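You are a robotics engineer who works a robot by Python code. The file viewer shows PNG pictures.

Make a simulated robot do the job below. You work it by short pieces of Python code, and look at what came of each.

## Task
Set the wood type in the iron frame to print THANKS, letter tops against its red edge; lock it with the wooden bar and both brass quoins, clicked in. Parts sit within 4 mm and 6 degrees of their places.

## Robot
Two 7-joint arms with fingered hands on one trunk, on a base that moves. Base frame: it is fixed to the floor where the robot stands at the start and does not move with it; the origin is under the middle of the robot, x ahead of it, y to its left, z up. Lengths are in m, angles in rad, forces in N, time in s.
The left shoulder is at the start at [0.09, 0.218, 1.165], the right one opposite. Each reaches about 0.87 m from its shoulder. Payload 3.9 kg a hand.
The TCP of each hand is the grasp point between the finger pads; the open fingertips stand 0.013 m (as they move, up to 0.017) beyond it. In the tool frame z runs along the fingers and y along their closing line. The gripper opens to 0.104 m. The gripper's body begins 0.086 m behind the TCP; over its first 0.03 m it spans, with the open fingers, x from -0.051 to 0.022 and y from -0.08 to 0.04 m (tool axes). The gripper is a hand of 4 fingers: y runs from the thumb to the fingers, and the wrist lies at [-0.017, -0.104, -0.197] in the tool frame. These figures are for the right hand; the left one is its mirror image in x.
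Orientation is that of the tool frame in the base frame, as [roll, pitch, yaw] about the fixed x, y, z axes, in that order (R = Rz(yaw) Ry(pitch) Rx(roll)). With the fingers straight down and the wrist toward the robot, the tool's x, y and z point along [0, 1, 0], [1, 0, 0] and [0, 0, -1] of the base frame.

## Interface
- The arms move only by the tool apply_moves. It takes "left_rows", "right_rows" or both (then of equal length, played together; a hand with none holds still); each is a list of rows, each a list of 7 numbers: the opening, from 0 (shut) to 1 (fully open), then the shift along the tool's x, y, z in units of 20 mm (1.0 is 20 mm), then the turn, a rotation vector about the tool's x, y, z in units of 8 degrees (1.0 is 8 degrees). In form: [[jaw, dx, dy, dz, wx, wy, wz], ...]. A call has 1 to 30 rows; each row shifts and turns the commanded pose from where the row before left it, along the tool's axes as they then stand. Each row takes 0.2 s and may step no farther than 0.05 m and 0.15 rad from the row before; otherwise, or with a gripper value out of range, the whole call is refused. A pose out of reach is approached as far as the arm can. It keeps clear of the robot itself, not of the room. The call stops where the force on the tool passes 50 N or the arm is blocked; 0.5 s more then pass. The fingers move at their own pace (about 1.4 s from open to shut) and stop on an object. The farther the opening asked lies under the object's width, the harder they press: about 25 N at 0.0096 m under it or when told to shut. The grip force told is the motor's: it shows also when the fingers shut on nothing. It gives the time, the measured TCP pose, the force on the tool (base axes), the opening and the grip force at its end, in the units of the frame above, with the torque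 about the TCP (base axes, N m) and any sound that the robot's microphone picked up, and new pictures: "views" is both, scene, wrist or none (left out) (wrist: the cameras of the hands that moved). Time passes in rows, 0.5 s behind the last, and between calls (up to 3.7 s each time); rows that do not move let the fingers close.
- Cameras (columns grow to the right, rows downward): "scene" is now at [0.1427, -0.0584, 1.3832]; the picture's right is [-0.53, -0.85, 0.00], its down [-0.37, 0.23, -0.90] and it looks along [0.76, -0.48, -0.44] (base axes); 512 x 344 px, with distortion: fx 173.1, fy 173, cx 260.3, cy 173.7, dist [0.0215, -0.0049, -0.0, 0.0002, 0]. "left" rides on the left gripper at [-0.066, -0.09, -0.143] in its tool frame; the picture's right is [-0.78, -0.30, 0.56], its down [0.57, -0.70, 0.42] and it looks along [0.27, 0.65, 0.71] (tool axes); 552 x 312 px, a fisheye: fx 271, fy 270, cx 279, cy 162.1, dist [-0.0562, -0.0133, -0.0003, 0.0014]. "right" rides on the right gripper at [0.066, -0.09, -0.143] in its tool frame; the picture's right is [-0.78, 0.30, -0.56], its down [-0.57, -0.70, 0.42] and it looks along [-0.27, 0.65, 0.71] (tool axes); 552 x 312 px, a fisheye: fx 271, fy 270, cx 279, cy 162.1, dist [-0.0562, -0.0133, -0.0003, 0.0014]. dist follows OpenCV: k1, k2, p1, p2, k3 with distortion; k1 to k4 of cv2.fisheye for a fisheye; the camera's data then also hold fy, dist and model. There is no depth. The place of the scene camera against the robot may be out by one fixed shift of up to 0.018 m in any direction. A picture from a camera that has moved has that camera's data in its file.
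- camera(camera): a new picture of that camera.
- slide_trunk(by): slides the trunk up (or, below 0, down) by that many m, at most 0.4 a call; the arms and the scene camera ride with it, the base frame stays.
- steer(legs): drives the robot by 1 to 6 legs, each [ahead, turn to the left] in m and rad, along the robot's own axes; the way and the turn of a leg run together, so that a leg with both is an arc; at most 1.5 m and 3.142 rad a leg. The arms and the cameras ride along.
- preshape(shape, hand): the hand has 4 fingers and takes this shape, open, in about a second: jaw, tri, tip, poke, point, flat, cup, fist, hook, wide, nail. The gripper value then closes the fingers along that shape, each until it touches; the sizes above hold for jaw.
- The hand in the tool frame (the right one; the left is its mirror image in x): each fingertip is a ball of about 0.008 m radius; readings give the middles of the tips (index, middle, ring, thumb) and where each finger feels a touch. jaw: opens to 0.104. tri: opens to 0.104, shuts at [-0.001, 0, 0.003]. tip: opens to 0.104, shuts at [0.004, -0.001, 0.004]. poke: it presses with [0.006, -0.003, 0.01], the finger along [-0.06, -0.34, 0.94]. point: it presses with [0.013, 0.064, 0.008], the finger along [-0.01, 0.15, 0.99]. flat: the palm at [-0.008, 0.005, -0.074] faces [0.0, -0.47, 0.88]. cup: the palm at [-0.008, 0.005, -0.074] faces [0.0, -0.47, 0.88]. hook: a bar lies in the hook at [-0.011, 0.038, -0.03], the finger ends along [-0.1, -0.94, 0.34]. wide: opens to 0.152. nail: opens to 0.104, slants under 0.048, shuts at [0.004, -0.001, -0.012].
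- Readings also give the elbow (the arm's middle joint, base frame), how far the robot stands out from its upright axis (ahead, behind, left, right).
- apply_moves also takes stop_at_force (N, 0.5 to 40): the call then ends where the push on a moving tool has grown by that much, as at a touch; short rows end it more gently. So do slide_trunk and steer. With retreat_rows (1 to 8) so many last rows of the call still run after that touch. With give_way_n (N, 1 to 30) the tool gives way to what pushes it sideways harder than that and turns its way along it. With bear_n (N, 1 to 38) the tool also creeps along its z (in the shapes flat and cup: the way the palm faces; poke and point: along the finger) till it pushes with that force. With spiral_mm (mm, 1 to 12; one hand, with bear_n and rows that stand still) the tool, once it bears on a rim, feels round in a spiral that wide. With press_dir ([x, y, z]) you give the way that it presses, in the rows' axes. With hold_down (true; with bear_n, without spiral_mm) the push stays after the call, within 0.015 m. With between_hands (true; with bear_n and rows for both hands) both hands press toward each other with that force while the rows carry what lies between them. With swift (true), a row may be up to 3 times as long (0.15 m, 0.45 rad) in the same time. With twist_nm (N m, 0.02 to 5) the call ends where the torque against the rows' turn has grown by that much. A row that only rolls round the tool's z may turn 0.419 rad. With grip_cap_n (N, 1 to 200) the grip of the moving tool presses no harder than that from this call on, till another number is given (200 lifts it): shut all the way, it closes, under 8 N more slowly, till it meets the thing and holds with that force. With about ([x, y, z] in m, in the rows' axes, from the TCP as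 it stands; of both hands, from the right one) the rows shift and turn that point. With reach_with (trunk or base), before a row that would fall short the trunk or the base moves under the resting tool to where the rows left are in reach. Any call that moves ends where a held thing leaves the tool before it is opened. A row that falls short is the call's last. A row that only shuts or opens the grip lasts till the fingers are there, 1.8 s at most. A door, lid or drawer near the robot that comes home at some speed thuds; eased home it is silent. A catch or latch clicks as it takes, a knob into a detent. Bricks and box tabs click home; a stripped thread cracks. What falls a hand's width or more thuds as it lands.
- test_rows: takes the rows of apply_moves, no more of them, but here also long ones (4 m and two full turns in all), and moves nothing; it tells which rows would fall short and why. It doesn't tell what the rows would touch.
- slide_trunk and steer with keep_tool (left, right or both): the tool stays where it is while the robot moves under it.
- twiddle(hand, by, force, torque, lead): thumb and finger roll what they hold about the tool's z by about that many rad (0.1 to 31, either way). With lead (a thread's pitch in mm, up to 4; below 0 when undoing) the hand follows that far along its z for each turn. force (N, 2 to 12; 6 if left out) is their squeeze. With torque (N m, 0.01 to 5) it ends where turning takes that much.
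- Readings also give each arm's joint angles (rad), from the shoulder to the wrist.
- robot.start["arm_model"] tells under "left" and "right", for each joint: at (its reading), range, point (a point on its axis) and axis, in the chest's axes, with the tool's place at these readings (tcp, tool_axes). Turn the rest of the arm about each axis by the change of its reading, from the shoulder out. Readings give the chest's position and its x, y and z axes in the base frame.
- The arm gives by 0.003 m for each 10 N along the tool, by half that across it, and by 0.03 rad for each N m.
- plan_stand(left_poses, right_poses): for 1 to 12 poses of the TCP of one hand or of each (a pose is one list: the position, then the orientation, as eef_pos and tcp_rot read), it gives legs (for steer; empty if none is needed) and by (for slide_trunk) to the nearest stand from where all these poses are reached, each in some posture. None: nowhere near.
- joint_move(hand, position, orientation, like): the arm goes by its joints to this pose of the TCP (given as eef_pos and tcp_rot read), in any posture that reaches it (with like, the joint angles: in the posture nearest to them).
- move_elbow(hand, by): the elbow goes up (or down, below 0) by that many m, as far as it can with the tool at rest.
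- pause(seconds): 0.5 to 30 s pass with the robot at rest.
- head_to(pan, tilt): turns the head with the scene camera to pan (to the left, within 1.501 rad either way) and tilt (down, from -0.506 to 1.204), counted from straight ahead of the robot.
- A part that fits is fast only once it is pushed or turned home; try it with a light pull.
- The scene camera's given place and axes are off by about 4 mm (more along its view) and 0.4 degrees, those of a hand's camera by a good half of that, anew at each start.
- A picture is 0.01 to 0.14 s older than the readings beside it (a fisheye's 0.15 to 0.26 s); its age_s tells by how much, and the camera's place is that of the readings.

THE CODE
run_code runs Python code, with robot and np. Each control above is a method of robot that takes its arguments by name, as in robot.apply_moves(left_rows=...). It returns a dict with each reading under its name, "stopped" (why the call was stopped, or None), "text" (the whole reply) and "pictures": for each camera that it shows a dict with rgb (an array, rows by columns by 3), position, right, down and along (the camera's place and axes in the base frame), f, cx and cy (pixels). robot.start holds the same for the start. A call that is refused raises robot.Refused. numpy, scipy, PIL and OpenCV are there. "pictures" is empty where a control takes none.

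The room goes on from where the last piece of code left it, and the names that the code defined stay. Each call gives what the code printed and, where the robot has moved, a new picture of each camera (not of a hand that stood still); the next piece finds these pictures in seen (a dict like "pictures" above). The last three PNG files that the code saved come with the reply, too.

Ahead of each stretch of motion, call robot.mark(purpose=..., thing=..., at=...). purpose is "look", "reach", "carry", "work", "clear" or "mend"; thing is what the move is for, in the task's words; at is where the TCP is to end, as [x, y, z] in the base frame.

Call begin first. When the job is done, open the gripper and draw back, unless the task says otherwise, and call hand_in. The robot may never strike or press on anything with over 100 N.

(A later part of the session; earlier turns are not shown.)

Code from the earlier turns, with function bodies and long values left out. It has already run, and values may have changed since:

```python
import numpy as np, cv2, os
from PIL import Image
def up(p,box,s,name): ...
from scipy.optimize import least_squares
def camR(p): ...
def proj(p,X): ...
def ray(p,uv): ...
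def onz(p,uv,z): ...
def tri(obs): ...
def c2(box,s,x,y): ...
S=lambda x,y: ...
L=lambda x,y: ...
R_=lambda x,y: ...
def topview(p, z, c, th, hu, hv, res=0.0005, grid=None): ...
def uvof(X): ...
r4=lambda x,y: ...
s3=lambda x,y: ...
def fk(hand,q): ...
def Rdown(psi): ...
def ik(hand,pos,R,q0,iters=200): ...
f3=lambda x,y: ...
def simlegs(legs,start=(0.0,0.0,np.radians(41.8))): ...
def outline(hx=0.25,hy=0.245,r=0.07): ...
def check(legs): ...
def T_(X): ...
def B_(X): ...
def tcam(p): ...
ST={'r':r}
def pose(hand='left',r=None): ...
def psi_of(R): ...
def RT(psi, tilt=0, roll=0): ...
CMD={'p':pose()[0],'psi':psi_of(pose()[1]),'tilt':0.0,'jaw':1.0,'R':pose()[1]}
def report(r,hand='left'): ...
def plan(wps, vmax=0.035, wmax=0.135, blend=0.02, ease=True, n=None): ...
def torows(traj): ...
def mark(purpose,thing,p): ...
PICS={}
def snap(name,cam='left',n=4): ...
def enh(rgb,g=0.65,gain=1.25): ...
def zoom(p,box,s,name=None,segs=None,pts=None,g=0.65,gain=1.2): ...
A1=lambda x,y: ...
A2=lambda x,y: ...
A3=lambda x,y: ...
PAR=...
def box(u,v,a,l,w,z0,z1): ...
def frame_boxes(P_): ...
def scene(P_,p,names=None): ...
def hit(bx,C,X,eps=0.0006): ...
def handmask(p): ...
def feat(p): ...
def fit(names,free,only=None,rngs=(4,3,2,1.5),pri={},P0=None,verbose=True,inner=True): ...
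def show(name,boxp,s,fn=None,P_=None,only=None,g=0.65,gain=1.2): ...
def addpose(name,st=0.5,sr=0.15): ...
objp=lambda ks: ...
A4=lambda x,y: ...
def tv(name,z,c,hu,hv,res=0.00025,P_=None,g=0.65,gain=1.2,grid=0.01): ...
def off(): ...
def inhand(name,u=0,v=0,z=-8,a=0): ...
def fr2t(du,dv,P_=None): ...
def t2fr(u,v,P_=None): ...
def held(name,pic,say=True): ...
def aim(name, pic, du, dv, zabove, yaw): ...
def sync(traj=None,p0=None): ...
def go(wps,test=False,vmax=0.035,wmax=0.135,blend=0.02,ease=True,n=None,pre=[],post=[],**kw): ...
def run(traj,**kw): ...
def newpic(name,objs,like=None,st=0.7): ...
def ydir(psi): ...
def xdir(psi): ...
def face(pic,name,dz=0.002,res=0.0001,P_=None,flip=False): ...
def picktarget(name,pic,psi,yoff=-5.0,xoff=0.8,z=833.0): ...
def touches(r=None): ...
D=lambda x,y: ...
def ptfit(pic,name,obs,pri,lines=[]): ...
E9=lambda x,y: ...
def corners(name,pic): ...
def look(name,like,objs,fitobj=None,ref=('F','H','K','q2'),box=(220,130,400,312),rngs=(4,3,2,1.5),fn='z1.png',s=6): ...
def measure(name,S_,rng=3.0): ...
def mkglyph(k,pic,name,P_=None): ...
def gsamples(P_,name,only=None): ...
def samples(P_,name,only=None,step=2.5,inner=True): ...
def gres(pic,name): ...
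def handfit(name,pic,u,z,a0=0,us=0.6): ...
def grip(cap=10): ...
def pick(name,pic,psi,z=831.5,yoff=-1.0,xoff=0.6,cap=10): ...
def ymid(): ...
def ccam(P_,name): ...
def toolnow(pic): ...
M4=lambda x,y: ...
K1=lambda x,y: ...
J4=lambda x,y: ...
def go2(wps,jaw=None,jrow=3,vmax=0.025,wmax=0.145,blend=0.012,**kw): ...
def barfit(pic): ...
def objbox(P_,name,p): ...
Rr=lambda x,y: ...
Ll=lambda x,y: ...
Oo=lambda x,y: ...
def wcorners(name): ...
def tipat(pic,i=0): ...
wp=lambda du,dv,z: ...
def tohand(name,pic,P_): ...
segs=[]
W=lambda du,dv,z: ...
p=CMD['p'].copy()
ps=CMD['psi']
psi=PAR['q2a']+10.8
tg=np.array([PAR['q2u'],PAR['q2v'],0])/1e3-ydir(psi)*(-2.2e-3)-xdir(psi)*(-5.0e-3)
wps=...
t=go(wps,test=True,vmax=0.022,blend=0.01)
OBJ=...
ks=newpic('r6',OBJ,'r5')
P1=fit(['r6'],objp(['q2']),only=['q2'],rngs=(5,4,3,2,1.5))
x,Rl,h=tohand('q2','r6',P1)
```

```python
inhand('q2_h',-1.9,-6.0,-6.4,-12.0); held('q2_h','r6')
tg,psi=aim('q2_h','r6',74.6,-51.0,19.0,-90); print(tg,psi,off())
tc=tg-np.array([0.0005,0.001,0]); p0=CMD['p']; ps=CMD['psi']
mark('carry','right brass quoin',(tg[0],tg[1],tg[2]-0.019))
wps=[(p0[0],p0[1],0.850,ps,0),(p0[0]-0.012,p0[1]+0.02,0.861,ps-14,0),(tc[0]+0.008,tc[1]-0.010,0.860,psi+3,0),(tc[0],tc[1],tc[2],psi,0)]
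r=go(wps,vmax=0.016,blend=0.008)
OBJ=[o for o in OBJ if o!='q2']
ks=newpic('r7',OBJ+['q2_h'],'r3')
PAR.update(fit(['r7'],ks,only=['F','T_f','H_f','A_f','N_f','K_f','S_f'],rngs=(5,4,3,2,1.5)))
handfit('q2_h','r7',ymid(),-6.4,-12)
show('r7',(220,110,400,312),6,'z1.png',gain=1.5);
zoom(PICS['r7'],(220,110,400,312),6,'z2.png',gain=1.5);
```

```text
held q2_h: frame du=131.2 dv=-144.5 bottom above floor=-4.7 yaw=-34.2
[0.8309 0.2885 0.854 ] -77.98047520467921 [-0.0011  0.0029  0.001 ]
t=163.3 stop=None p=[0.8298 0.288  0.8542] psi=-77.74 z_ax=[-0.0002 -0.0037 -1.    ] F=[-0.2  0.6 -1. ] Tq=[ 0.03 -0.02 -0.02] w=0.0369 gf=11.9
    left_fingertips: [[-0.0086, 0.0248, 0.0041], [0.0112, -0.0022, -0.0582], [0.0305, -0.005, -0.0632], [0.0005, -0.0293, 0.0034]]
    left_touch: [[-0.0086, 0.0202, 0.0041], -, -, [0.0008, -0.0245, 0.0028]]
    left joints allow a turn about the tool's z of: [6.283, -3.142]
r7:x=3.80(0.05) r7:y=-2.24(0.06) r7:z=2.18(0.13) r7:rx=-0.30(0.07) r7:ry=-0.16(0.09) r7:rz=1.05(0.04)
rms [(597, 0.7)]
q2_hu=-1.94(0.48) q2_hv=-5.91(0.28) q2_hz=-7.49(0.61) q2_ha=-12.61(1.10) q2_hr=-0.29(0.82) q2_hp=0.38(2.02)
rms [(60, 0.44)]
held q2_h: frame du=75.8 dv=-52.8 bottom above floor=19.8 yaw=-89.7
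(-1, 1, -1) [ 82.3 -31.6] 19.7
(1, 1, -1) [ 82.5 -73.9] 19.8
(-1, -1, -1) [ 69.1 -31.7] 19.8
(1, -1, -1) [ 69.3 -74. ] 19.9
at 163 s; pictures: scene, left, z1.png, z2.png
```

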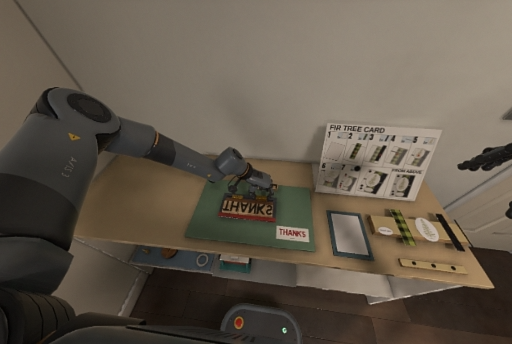

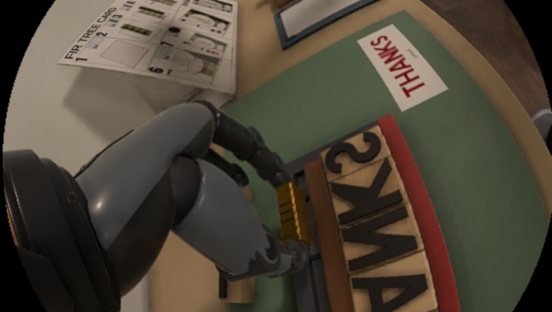

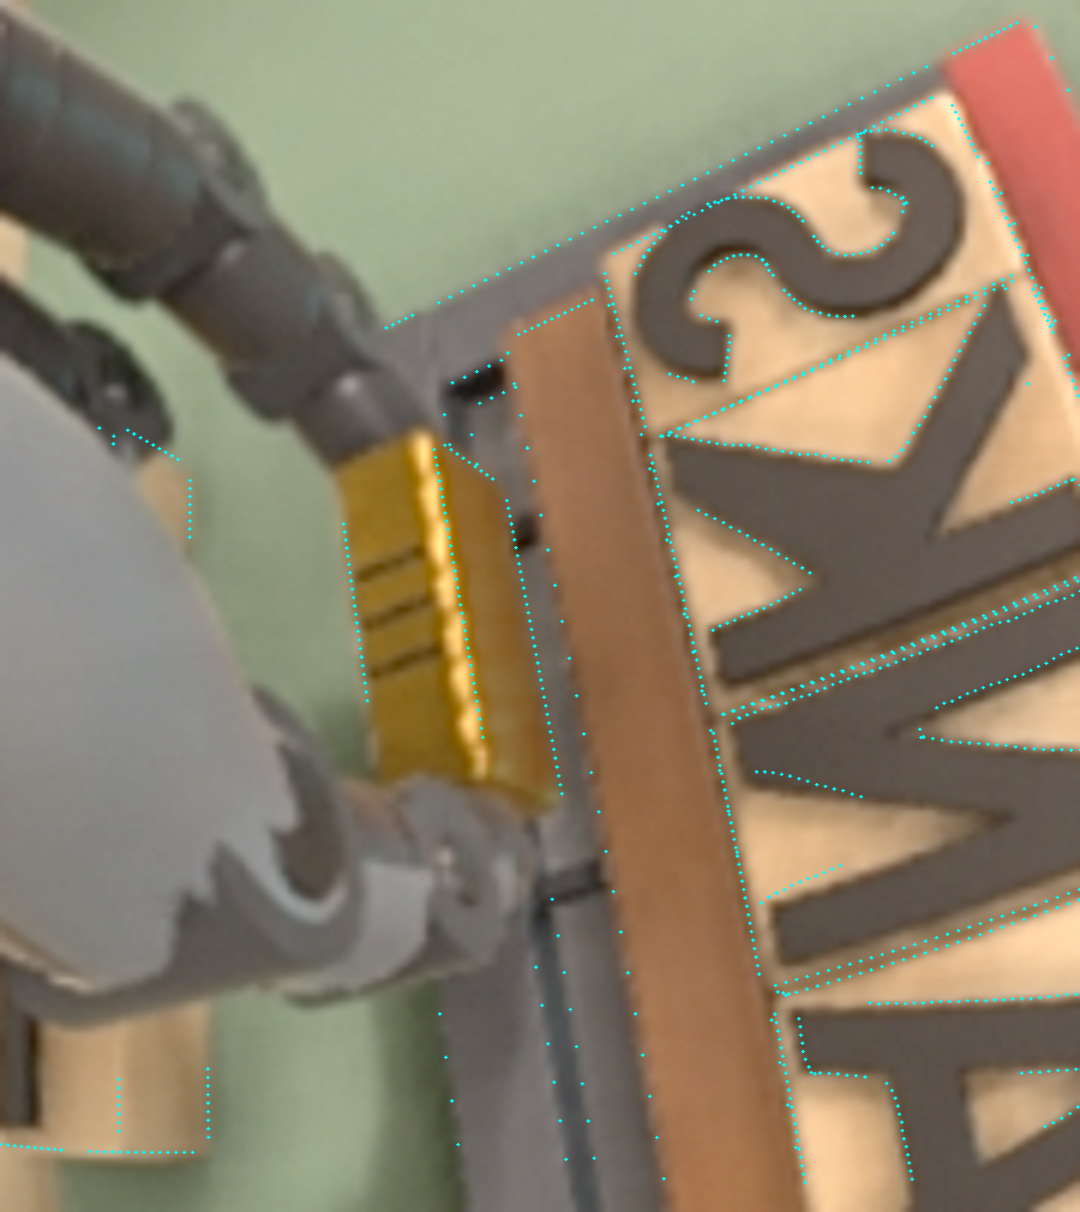

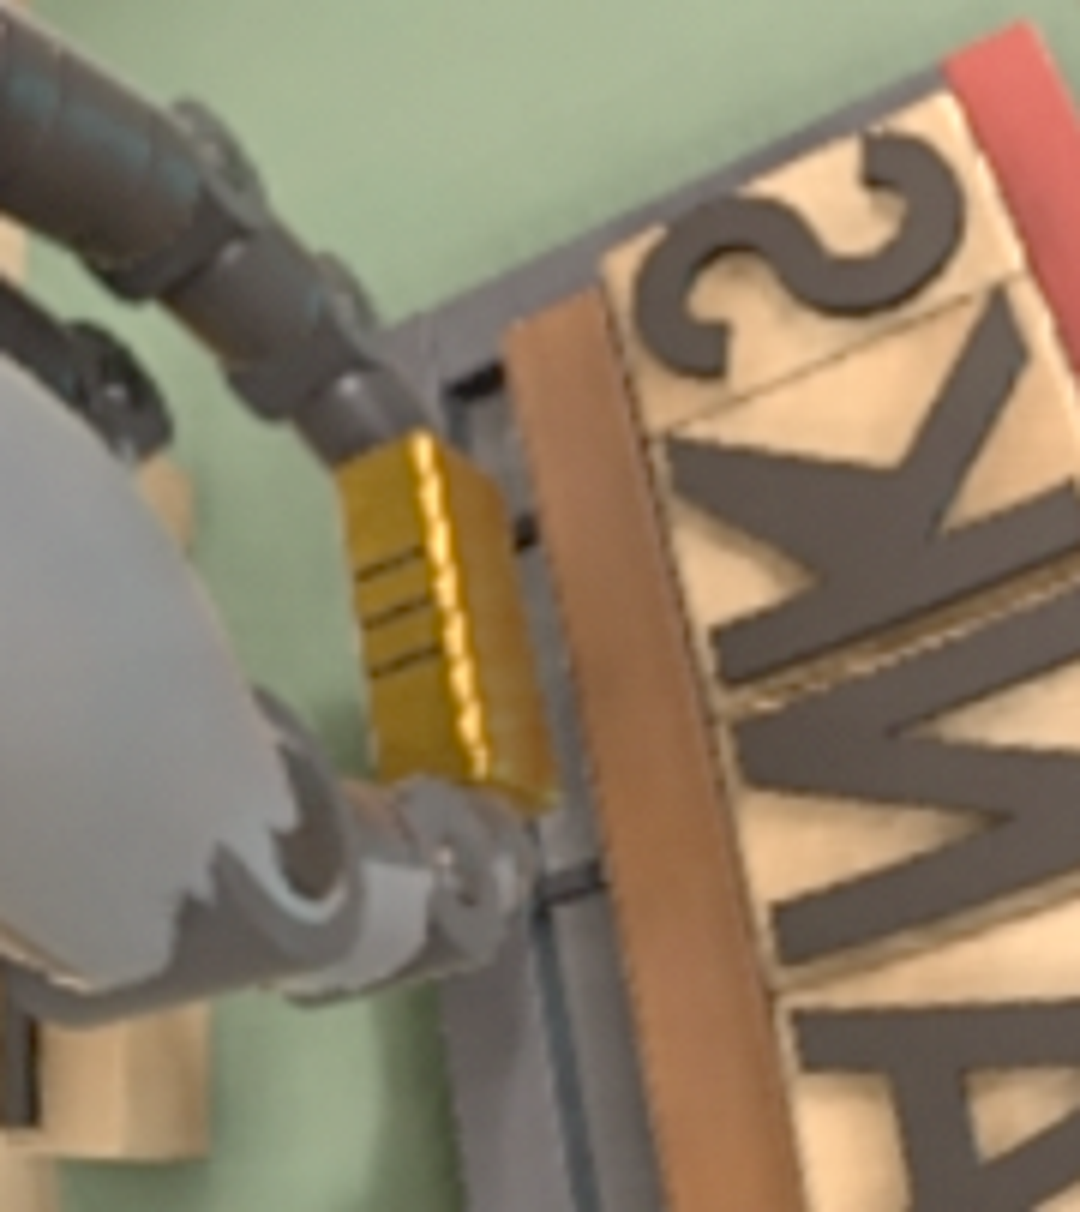

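```python
L6=['A_f','N_f','K_f','S_f']
pri={k:(PAR[k],0.4) for k in objp(L6)}
P2=fit(['r7'],ks+objp(L6)+['B_fu','B_fa'],only=['F','B_f']+L6,rngs=(3,2,1.5),pri=pri)
print('bar',t2fr(P2['B_fu'],P2['B_fv']),P2['B_fa']-PAR['fa'])
for o in L6: print(o,t2fr(P2[o+'u'],P2[o+'v']).round(1),round(P2[o+'a']-PAR['fa'],1))
old=dict(PAR); PAR.update({k:P2[k] for k in ks+['B_fu','B_fa']}); held('q2_h','r7'); wcorners('B_f')
print(toolnow('r7')[0],pose()[0])
q=ccam(PAR,'r7'); q['rgb']=PICS['r7']['rgb']
segs2=segs+[(W(81.8,-100,7.5),W(81.8,20,7.5)),(W(81.8,-100,0),W(81.8,20,0))]
a=zoom(q,(275,150,345,300),8,segs=segs2,gain=2.0); b=zoom(q,(275,150,345,300),8,gain=2.0); Image.fromarray(np.hstack([a,b])).save('z1.png')
```

```text
r7:x=3.45(0.08) r7:y=-2.57(0.20) r7:z=1.96(0.18) r7:rx=-0.28(0.10) r7:ry=-0.22(0.09) r7:rz=0.87(0.07) A_fu=775.23(0.10) A_fv=354.31(0.17) A_fa=179.98(0.18) N_fu=775.00(0.09) N_fv=318.88(0.15) N_fa=-0.08(0.18) K_fu=775.23(0.09) K_fv=285.12(0.14) K_fa=-0.29(0.17) S_fu=775.16(0.10) S_fv=253.19(0.12) S_fa=0.75(0.24) B_fu=808.93(0.18) B_fa=89.87(0.23)
rms [(657, 0.63)]
bar [59.1552  0.2768] 89.55003281470248
A_f [25.5 14.9] 179.7
N_f [ 25.1 -20.5] -0.4
K_f [ 25.1 -54.2] -0.6
S_f [ 24.9 -86.2] 0.4
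held q2_h: frame du=75.5 dv=-53.1 bottom above floor=19.6 yaw=-89.9
(-1, 1, -1) [ 50.8 -97.7] 0.0
(1, 1, -1) [52.3 98.3] 0.0
(-1, -1, -1) [ 66.  -97.8] 0.0
(1, -1, -1) [67.6 98.2] 0.0
[0.8317 0.2861 0.8546] [0.8298 0.288  0.8542]
at 163 s; pictures: z1.png
```

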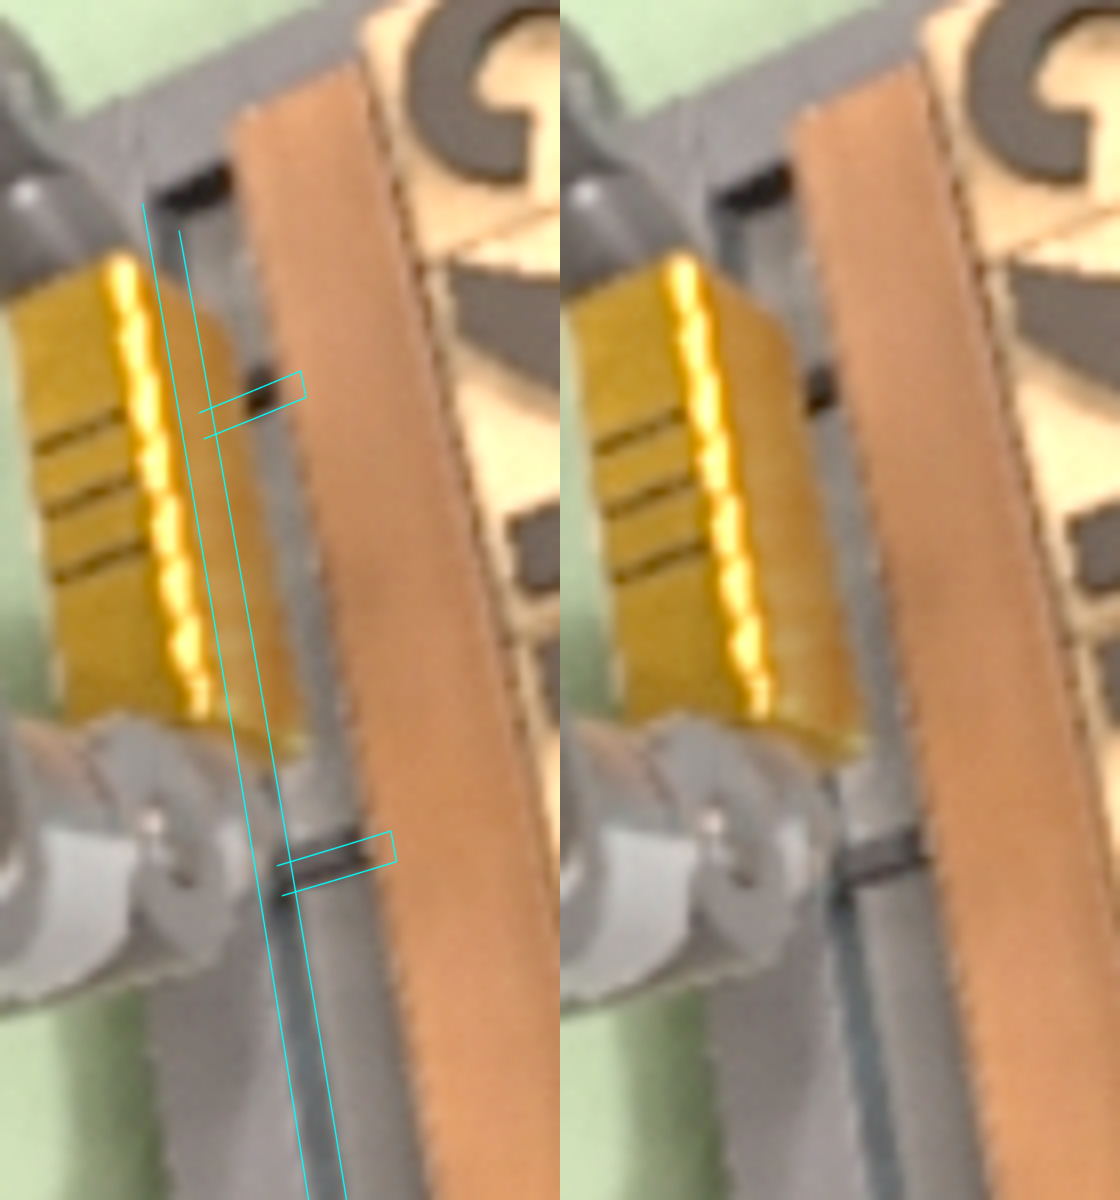

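```python
o=off()
w=[]
for du,z in ((74.5,15.5),(73.9,9.5),(73.9,-1.2)):
    tg,psi=aim('q2_h','r7',du,-51.1,z,-90.1); tc=tg-o; w.append((*tc,psi,0))
print(np.array(w),CMD['p'])
r=go(w,vmax=0.004,blend=0.002,stop_at_force=4)
ks=newpic('r8',OBJ+['q2_h'],'r7')
PAR.update(fit(['r8'],ks,only=['F','T_f','H_f','A_f','N_f','K_f','S_f'],rngs=(4,3,2,1.5)))
handfit('q2_h','r8',ymid(),-7,-12.3)
show('r8',(220,90,400,300),6,'z1.png',gain=1.5);
zoom(PICS['r8'],(220,90,400,300),6,'z2.png',gain=1.5);
```

```text
[[  0.8294   0.2894   0.85   -78.1877   0.    ]
 [  0.8288   0.2894   0.844  -78.1877   0.    ]
 [  0.8288   0.2894   0.8333 -78.1877   0.    ]] [0.8304 0.2875 0.854 ]
t=164.7 stop=stopped in row 4 (left hand): the force on the tool changed by as much as was asked; the commanded pose now lies on the row's line, as far along as the tool got p=[0.8289 0.2903 0.8508] psi=-77.62 z_ax=[-0.0002 -0.0037 -1.    ] F=[ 0.5 -0.6  1.1] Tq=[-0.01 -0.01  0.02] w=0.0367 gf=12.3
    left_fingertips: [[-0.0086, 0.0248, 0.0041], [0.0112, -0.0022, -0.0582], [0.0305, -0.005, -0.0632], [0.0005, -0.0293, 0.0034]]
    left_touch: [[-0.008, 0.0188, 0.0043], -, -, [0.0002, -0.023, 0.0028]]
    left joints allow a turn about the tool's z of: [6.283, -3.142]
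    stopped in row 4 (left hand): the force on the tool changed by as much as was asked; the commanded pose now lies on the row's line, as far along as the tool got
r8:x=1.53(0.04) r8:y=-0.61(0.05) r8:z=-0.53(0.12) r8:rx=-0.34(0.07) r8:ry=-0.09(0.09) r8:rz=0.18(0.03)
rms [(603, 0.7)]
q2_hu=-1.97(0.49) q2_hv=-5.99(0.30) q2_hz=-6.54(0.69) q2_ha=-12.76(1.20) q2_hr=-2.01(0.80) q2_hp=-0.38(2.34)
rms [(44, 0.62)]
held q2_h: frame du=73.0 dv=-48.3 bottom above floor=16.1 yaw=-90.6
(-1, 1, -1) [ 79.5 -27.3] 15.6
(1, 1, -1) [ 79.1 -69.7] 16.2
(-1, -1, -1) [ 66.3 -27.2] 16.0
(1, -1, -1) [ 65.8 -69.5] 16.7
at 165 s; pictures: scene, z1.png, z2.png
```

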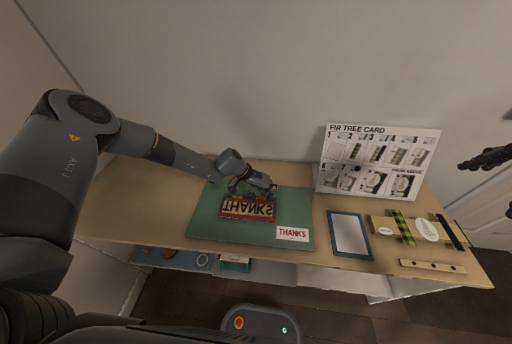

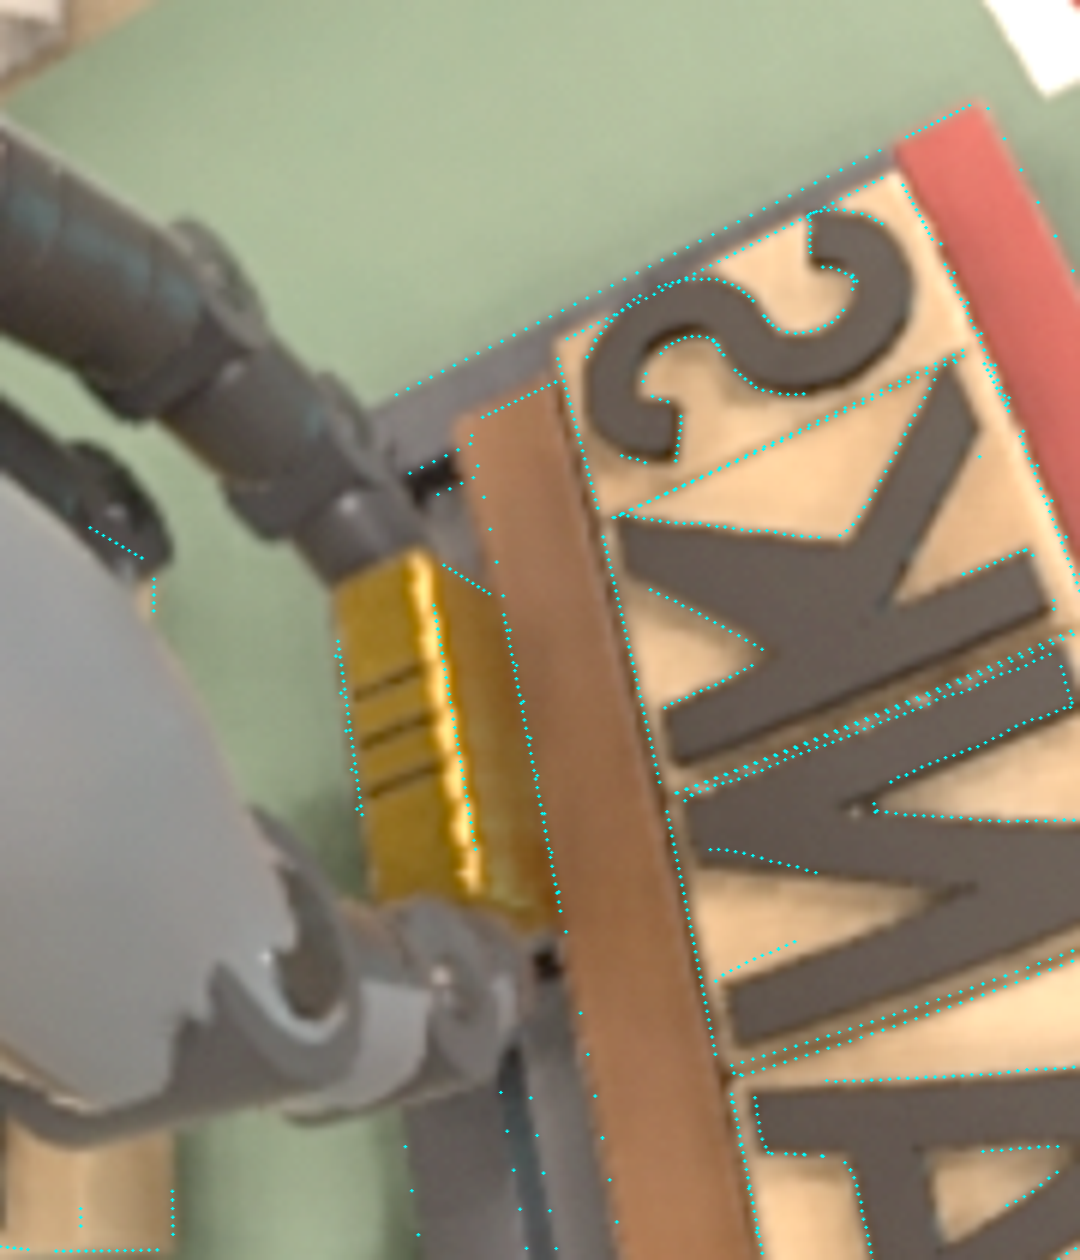

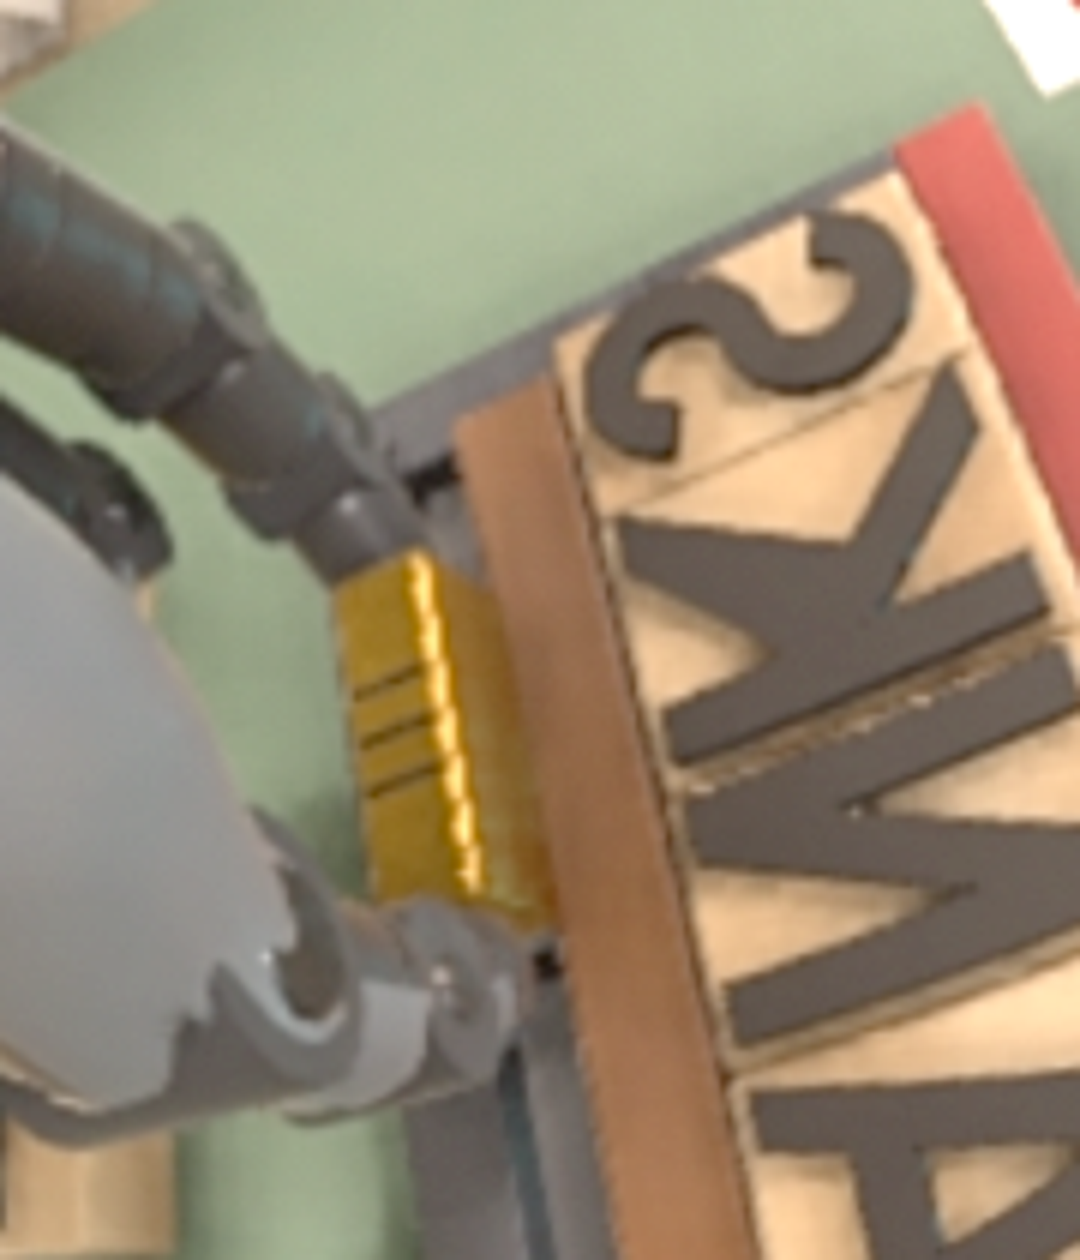

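```python
P2=fit(['r8'],['B_fu','B_fa'],only=['B_f'],rngs=(4,3,2,1.5)); print('bar',t2fr(P2['B_fu'],P2['B_fv']),P2['B_fa']-PAR['fa'])
PAR.update(P2); wcorners('B_f')
print(CMD['p'],pose()[0],toolnow('r8')[0])
o=off(); w=[]
for du,z in ((74.4,16.6),(74.6,13.0)):
    tg,psi=aim('q2_h','r8',du,-50.8,z,-90.0); tc=tg-o; w.append((*tc,psi,0,0))
print(np.array(w))
r=run(w,stop_at_force=3)
ks=newpic('r9',OBJ+['q2_h'],'r8')
PAR.update(fit(['r9'],ks,only=['F','T_f','H_f','A_f','N_f','K_f','S_f'],rngs=(4,3,2,1.5)))
handfit('q2_h','r9',ymid(),-7,-12.5)
show('r9',(250,130,370,280),8,'z1.png',gain=1.5);
zoom(PICS['r9'],(250,130,370,280),8,'z2.png',gain=1.5);
```

```text
B_fu=809.14(0.15) B_fa=91.27(0.15)
rms [(23, 0.8)]
bar [59.3578  0.2756] 90.94695283712187
(-1, 1, -1) [ 53.3 -97.8] 0.0
(1, 1, -1) [50.1 98.1] 0.0
(-1, -1, -1) [ 68.6 -97.6] 0.0
(1, -1, -1) [65.4 98.4] 0.0
[0.8296 0.289  0.8505] [0.8289 0.2903 0.8508] [0.8293 0.2908 0.8502]
[[  0.831    0.2866   0.851  -77.5389   0.       0.    ]
 [  0.8312   0.2866   0.8474 -77.5389   0.       0.    ]]
t=165.8 stop=stopped in row 2 (left hand): the force on the tool changed by as much as was asked; the commanded pose now lies on the row's line, as far along as the tool got p=[0.8296 0.2876 0.8507] psi=-77.62 z_ax=[-0.0006 -0.0018 -1.    ] F=[-0.3  0.4  1.7] Tq=[ 0.01  0.01 -0.01] w=0.0372 gf=12.7
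    left_fingertips: [[-0.0086, 0.0248, 0.0041], [0.0112, -0.0022, -0.0582], [0.0305, -0.005, -0.0632], [0.0, -0.0285, 0.0031]]
    left_touch: [[-0.008, 0.02, 0.0038], -, -, [-0.0014, -0.0237, 0.0026]]
    left joints allow a turn about the tool's z of: [6.283, -3.142]
    stopped in row 2 (left hand): the force on the tool changed by as much as was asked; the commanded pose now lies on the row's line, as far along as the tool got
r9:x=-0.76(0.04) r9:y=1.37(0.06) r9:z=-1.36(0.13) r9:rx=-0.30(0.07) r9:ry=-0.30(0.09) r9:rz=0.12(0.04)
rms [(595, 0.7)]
q2_hu=-1.74(0.52) q2_hv=-6.03(0.36) q2_hz=-7.70(0.72) q2_ha=-12.61(1.27) q2_hr=-3.76(0.99) q2_hp=-0.78(2.28)
rms [(46, 0.43)]
held q2_h: frame du=74.1 dv=-50.3 bottom above floor=14.4 yaw=-90.5
(-1, 1, -1) [ 80.4 -29.4] 13.6
(1, 1, -1) [ 80.  -71.7] 14.5
(-1, -1, -1) [ 67.1 -29.3] 14.4
(1, -1, -1) [ 66.7 -71.6] 15.3
at 166 s; pictures: scene, z1.png, z2.png
```

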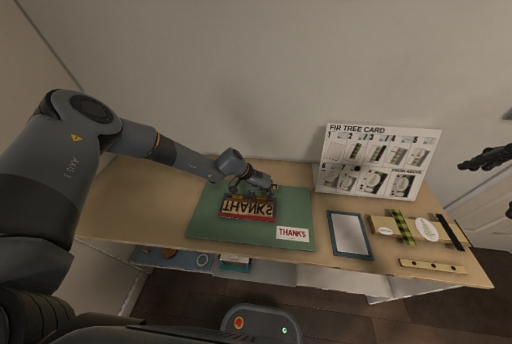

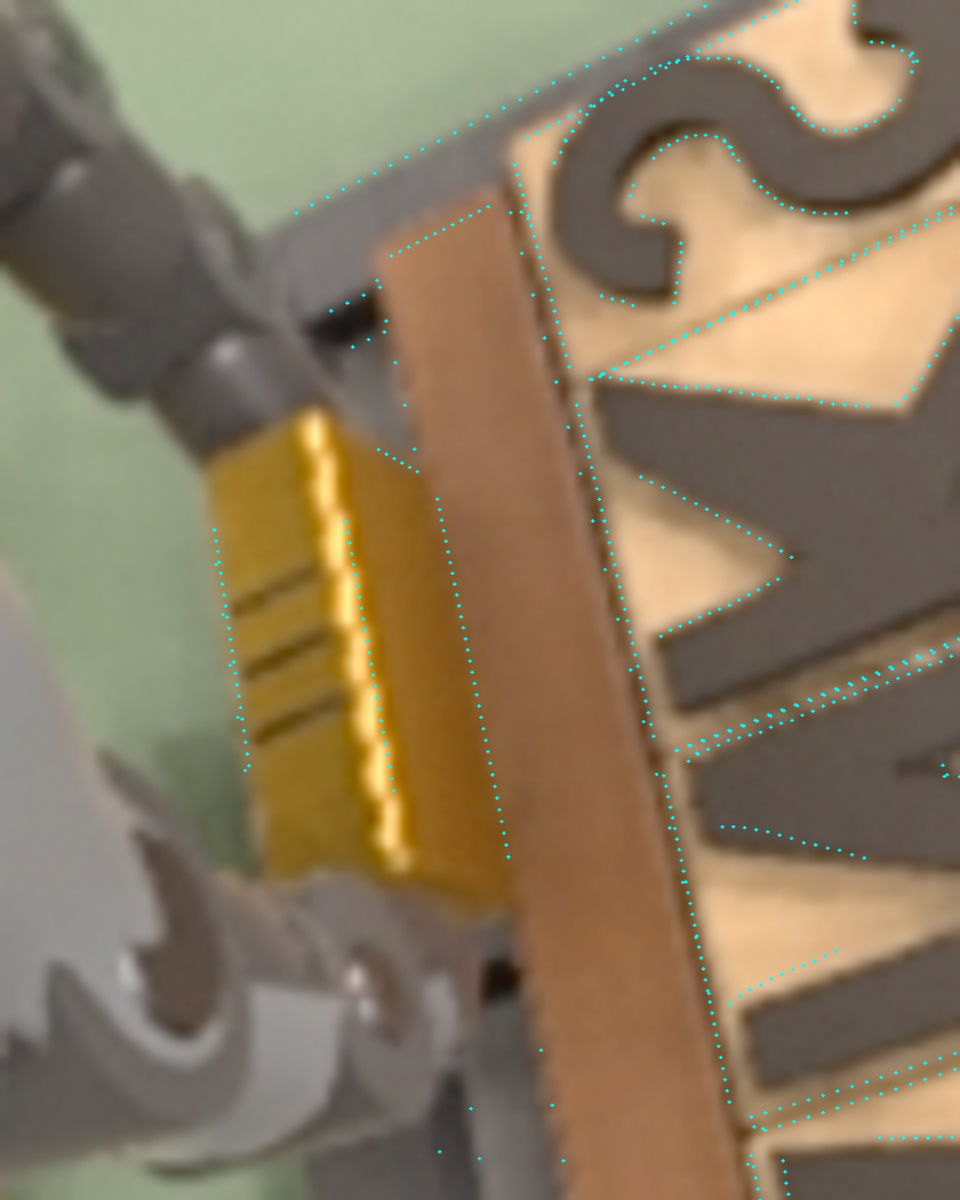

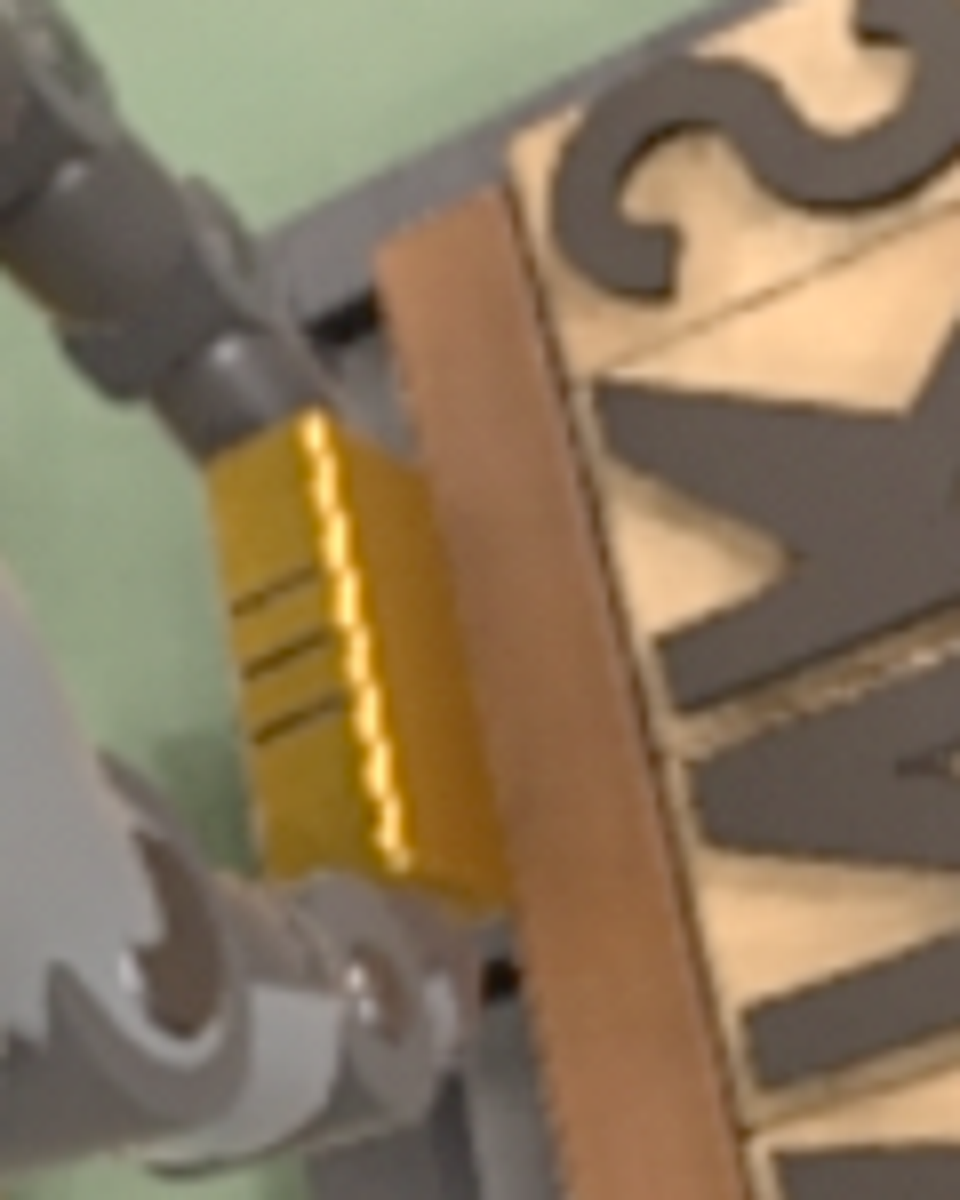

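```python
def bp(pic,px,zab):
    q=ccam(PAR,pic)
    f=lambda x:proj(q,np.r_[fr2t(*x),PAR['zb']+zab]/1e3)[0]-np.array(px)
    return least_squares(f,[60,-50]).x.round(1)
Z=lambda x,y,b,s:(b[0]+(x+.5)/s-.5,b[1]+(y+.5)/s-.5)
b=(250,130)
for nm,xy,z in [('bar far corner',(376,252),15),('bar far edge',(410,410),15),('bar far edge',(520,950),15),('bar far edge',(563,1195),15),('bar near corner',(500,185),15),('bar near edge',(635,700),15),('S corner',(507,148),19)]:
    print(nm,bp('r9',Z(*xy,b,8),z))
b=(275,150)
for nm,xy,z in [('bar far corner',(790-560,125),15),('bar far edge',(850-560,450),15),('bar far edge',(920-560,800),15),('bar far edge',(1003-560,1195),15),('wall top',(822-560,920),7.5),('wall top',(872-560,1195),7.5),('wall foot',(855-560,920),0),('wall foot',(905-560,1195),0)]:
    print(nm,bp('r7',Z(*xy,b,8),z))
print(CMD['p'],pose()[0],toolnow('r9')[0])
print({k:v for k,v in ST['r'].items() if 'trunk' in k or 'elbow' in k or 'left_joint' in k})
```

```text
bar far corner [ 68.  -98.7]
bar far edge [ 67.8 -80. ]
bar far edge [ 67.4 -25.9]
bar far edge [67.6 -4. ]
bar near corner [ 53.6 -99.4]
bar near edge [ 52.7 -43.8]
S corner [ 50.5 -99.9]
bar far corner [ 67.  -98.8]
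bar far edge [ 67.5 -62.6]
bar far edge [ 67.2 -28.4]
bar far edge [66.1  7.5]
wall top [ 81.9 -22.3]
wall top [81.4  4.2]
wall foot [ 82.3 -23.3]
wall foot [81.8  4.2]
[0.8302 0.288  0.8507] [0.8296 0.2876 0.8507] [0.8304 0.289  0.8497]
{'left_joint angles': [1.56, 0.813, -2.251, 1.553, 0.084, 0.298, 1.342], 'left_elbow': [0.8648, -0.0016, 1.2808], 'right_elbow': [0.0427, -0.3942, 1.1854], 'trunk travel left (down, up)': [-0.698, 0.242]}
at 166 s; pictures: none, as the robot has not moved
```

```python
o=np.array([-0.0005,0.0,0.0]); w=[]
for du,z in ((75.8,15.8),(76.1,14.0),(76.1,11.5),(74.3,9.8),(74.3,7.5),(74.3,5.0),(74.3,2.5),(74.3,0.5),(74.3,-1.2)):
    tg,psi=aim('q2_h','r9',du,-50.9,z,-89.9); tc=tg-o; w.append((*tc,psi,0,0))
print(np.array(w))
r=run(w,stop_at_force=5)
ks=newpic('r10',OBJ+['q2_h'],'r9')
PAR.update(fit(['r10'],ks,only=['F','T_f','H_f','A_f','N_f','K_f','S_f'],rngs=(4,3,2,1.5)))
handfit('q2_h','r10',ymid(),-7,-12.5)
show('r10',(250,120,370,270),8,'z1.png',gain=1.5);
zoom(PICS['r10'],(250,120,370,270),8,'z2.png',gain=1.5);
```

```text
[[  0.8319   0.2871   0.8521 -77.2994   0.       0.    ]
 [  0.8322   0.2871   0.8503 -77.2994   0.       0.    ]
 [  0.8322   0.2871   0.8478 -77.2994   0.       0.    ]
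 [  0.8304   0.2871   0.8461 -77.2994   0.       0.    ]
 [  0.8304   0.2871   0.8438 -77.2994   0.       0.    ]
 [  0.8304   0.2871   0.8413 -77.2994   0.       0.    ]
 [  0.8304   0.2871   0.8388 -77.2994   0.       0.    ]
 [  0.8304   0.2871   0.8368 -77.2994   0.       0.    ]
 [  0.8304   0.2871   0.8351 -77.2994   0.       0.    ]]
t=168.2 stop=stopped in row 9 (left hand): the force on the tool changed by as much as was asked; the commanded pose now lies on the row's line, as far along as the tool got p=[0.8322 0.2857 0.8391] psi=-76.88 z_ax=[-0.0031 -0.0044 -1.    ] F=[ 0.8 -0.6 -0.3] Tq=[-0.02 -0.03  0.01] w=0.0364 gf=12.2
    left_fingertips: [[-0.0086, 0.0248, 0.0041], [0.0112, -0.0022, -0.0582], [0.0305, -0.005, -0.0632], [0.0, -0.0285, 0.0031]]
    left_touch: [[-0.0077, 0.0201, 0.0047], -, -, [-0.0011, -0.024, 0.0034]]
    left joints allow a turn about the tool's z of: [6.283, -3.142]
    stopped in row 9 (left hand): the force on the tool changed by as much as was asked; the commanded pose now lies on the row's line, as far along as the tool got
r10:x=0.89(0.03) r10:y=0.85(0.06) r10:z=-0.55(0.11) r10:rx=-0.39(0.07) r10:ry=-0.19(0.08) r10:rz=0.16(0.03)
rms [(586, 0.69)]
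q2_hu=-1.90(0.57) q2_hv=-5.37(0.57) q2_hz=-7.08(0.83) q2_ha=-12.01(1.43) q2_hr=3.48(1.67) q2_hp=-0.79(2.56)
rms [(33, 0.41)]
held q2_h: frame du=74.9 dv=-51.8 bottom above floor=3.8 yaw=-89.1
(-1, 1, -1) [ 81.7 -30.7] 3.8
(1, 1, -1) [ 82.4 -73. ] 4.8
(-1, -1, -1) [ 68.5 -30.9] 2.9
(1, -1, -1) [ 69.2 -73.2] 4.0
at 168 s; pictures: scene, left, z1.png, z2.png
```

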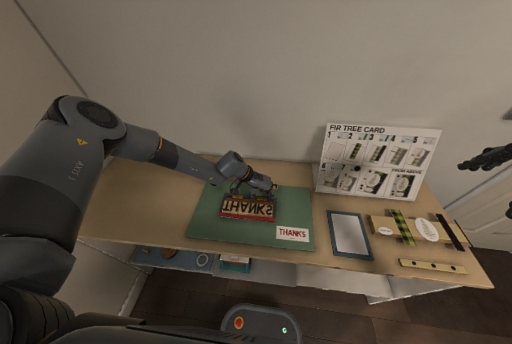

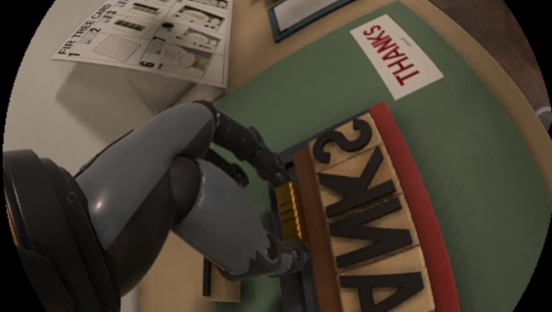

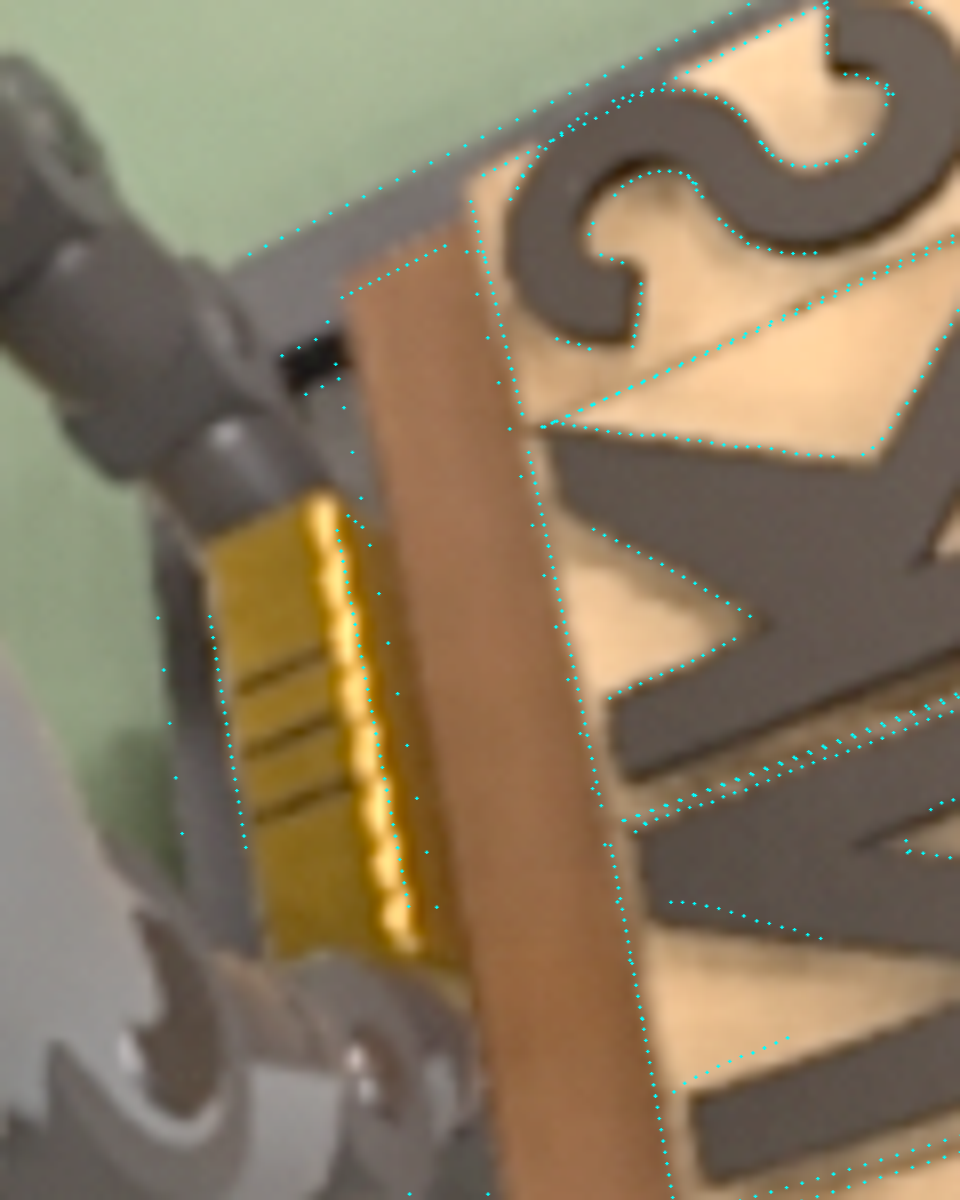

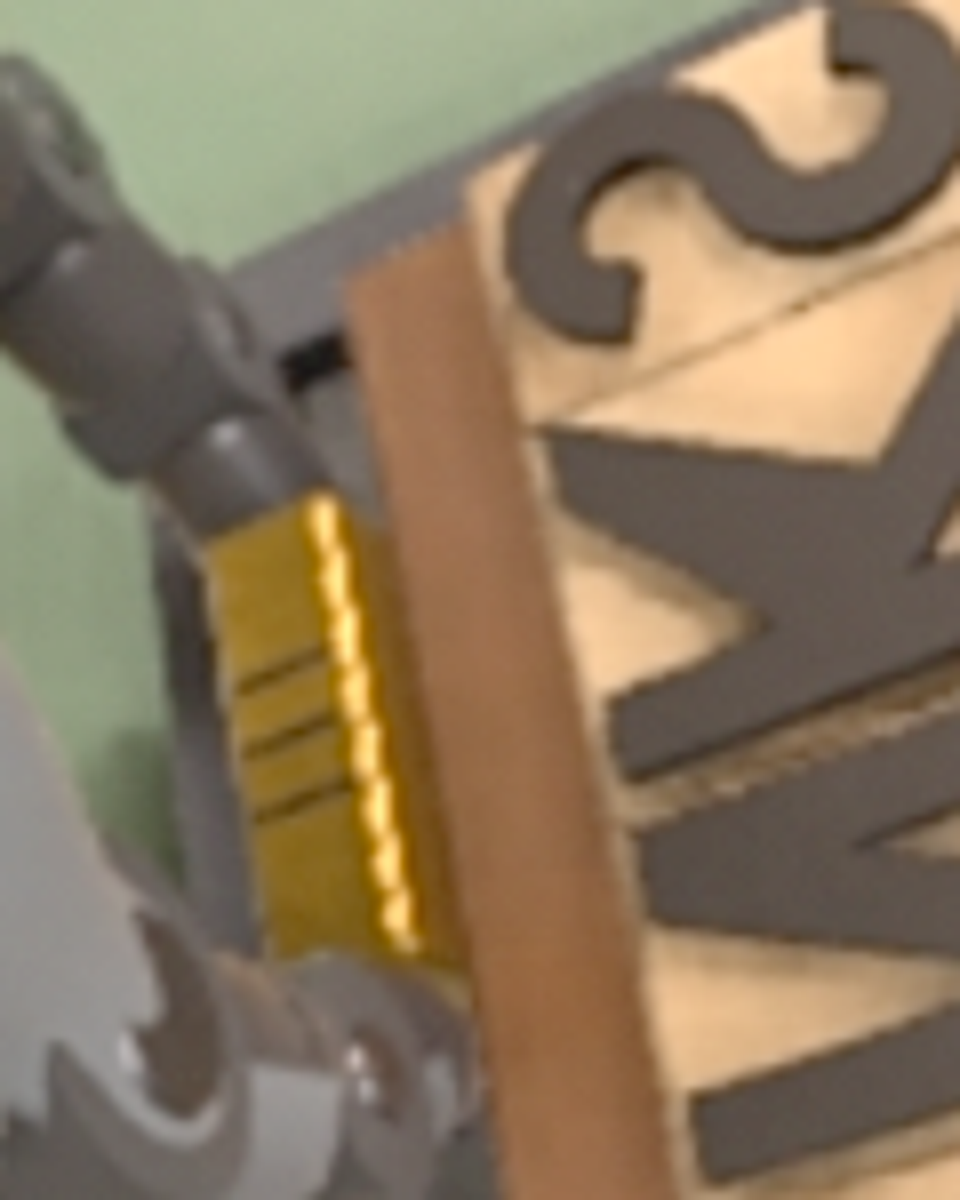

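```python
print(CMD['p'],pose()[0],toolnow('r10')[0],CMD['psi'])
p=CMD['p'].copy(); ps=CMD['psi']; z=pose()[0][2]
mark('work','right brass quoin',(p[0],p[1],z-0.0038))
w=[[p[0],p[1]+0.0004,z-dz,ps-0.4,0,0] for dz in (0.0005,0.002,0.0035,0.005,0.006)]
r=run(w,stop_at_force=10)
ks=newpic('r11',OBJ+['q2_h'],'r10')
PAR.update(fit(['r11'],ks,only=['F','T_f','H_f','A_f','N_f','K_f','S_f'],rngs=(4,3,2,1.5)))
handfit('q2_h','r11',ymid(),-7,-12.5)
show('r11',(250,120,370,270),8,'z1.png',gain=1.5);
zoom(PICS['r11'],(250,120,370,270),8,'z2.png',gain=1.5);
```

```text
[0.8304 0.2871 0.8391] [0.8322 0.2857 0.8391] [0.8306 0.2873 0.8385] -77.29942736097108
t=169.3 stop=None p=[0.8324 0.2856 0.8389] psi=-77.39 z_ax=[ 0.     -0.0047 -1.    ] F=[0.4 0.1 9.8] Tq=[-0.23 -0.04  0.03] w=0.0366 gf=12.0
    left_fingertips: [[-0.0085, 0.0238, 0.0044], [0.0112, -0.0022, -0.0582], [0.0305, -0.005, -0.0632], [0.0, -0.0285, 0.0031]]
    left_touch: [[-0.0072, 0.023, 0.0082], -, -, [-0.0004, -0.024, 0.0029]]
    left joints allow a turn about the tool's z of: [6.283, -3.142]
r11:x=0.37(0.03) r11:y=0.72(0.06) r11:z=-0.15(0.11) r11:rx=-0.36(0.07) r11:ry=-0.14(0.08) r11:rz=0.25(0.03)
rms [(579, 0.69)]
q2_hu=-0.65(0.55) q2_hv=-5.33(0.49) q2_hz=-7.63(0.74) q2_ha=-11.35(1.40) q2_hr=3.70(1.69) q2_hp=-0.37(2.51)
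rms [(31, 0.43)]
held q2_h: frame du=75.4 dv=-52.7 bottom above floor=3.2 yaw=-88.9
(-1, 1, -1) [ 82.2 -31.6] 3.3
(1, 1, -1) [ 83.1 -73.9] 4.1
(-1, -1, -1) [ 69.  -31.8] 2.4
(1, -1, -1) [ 69.8 -74.2] 3.1
at 169 s; pictures: scene, z1.png, z2.png
```

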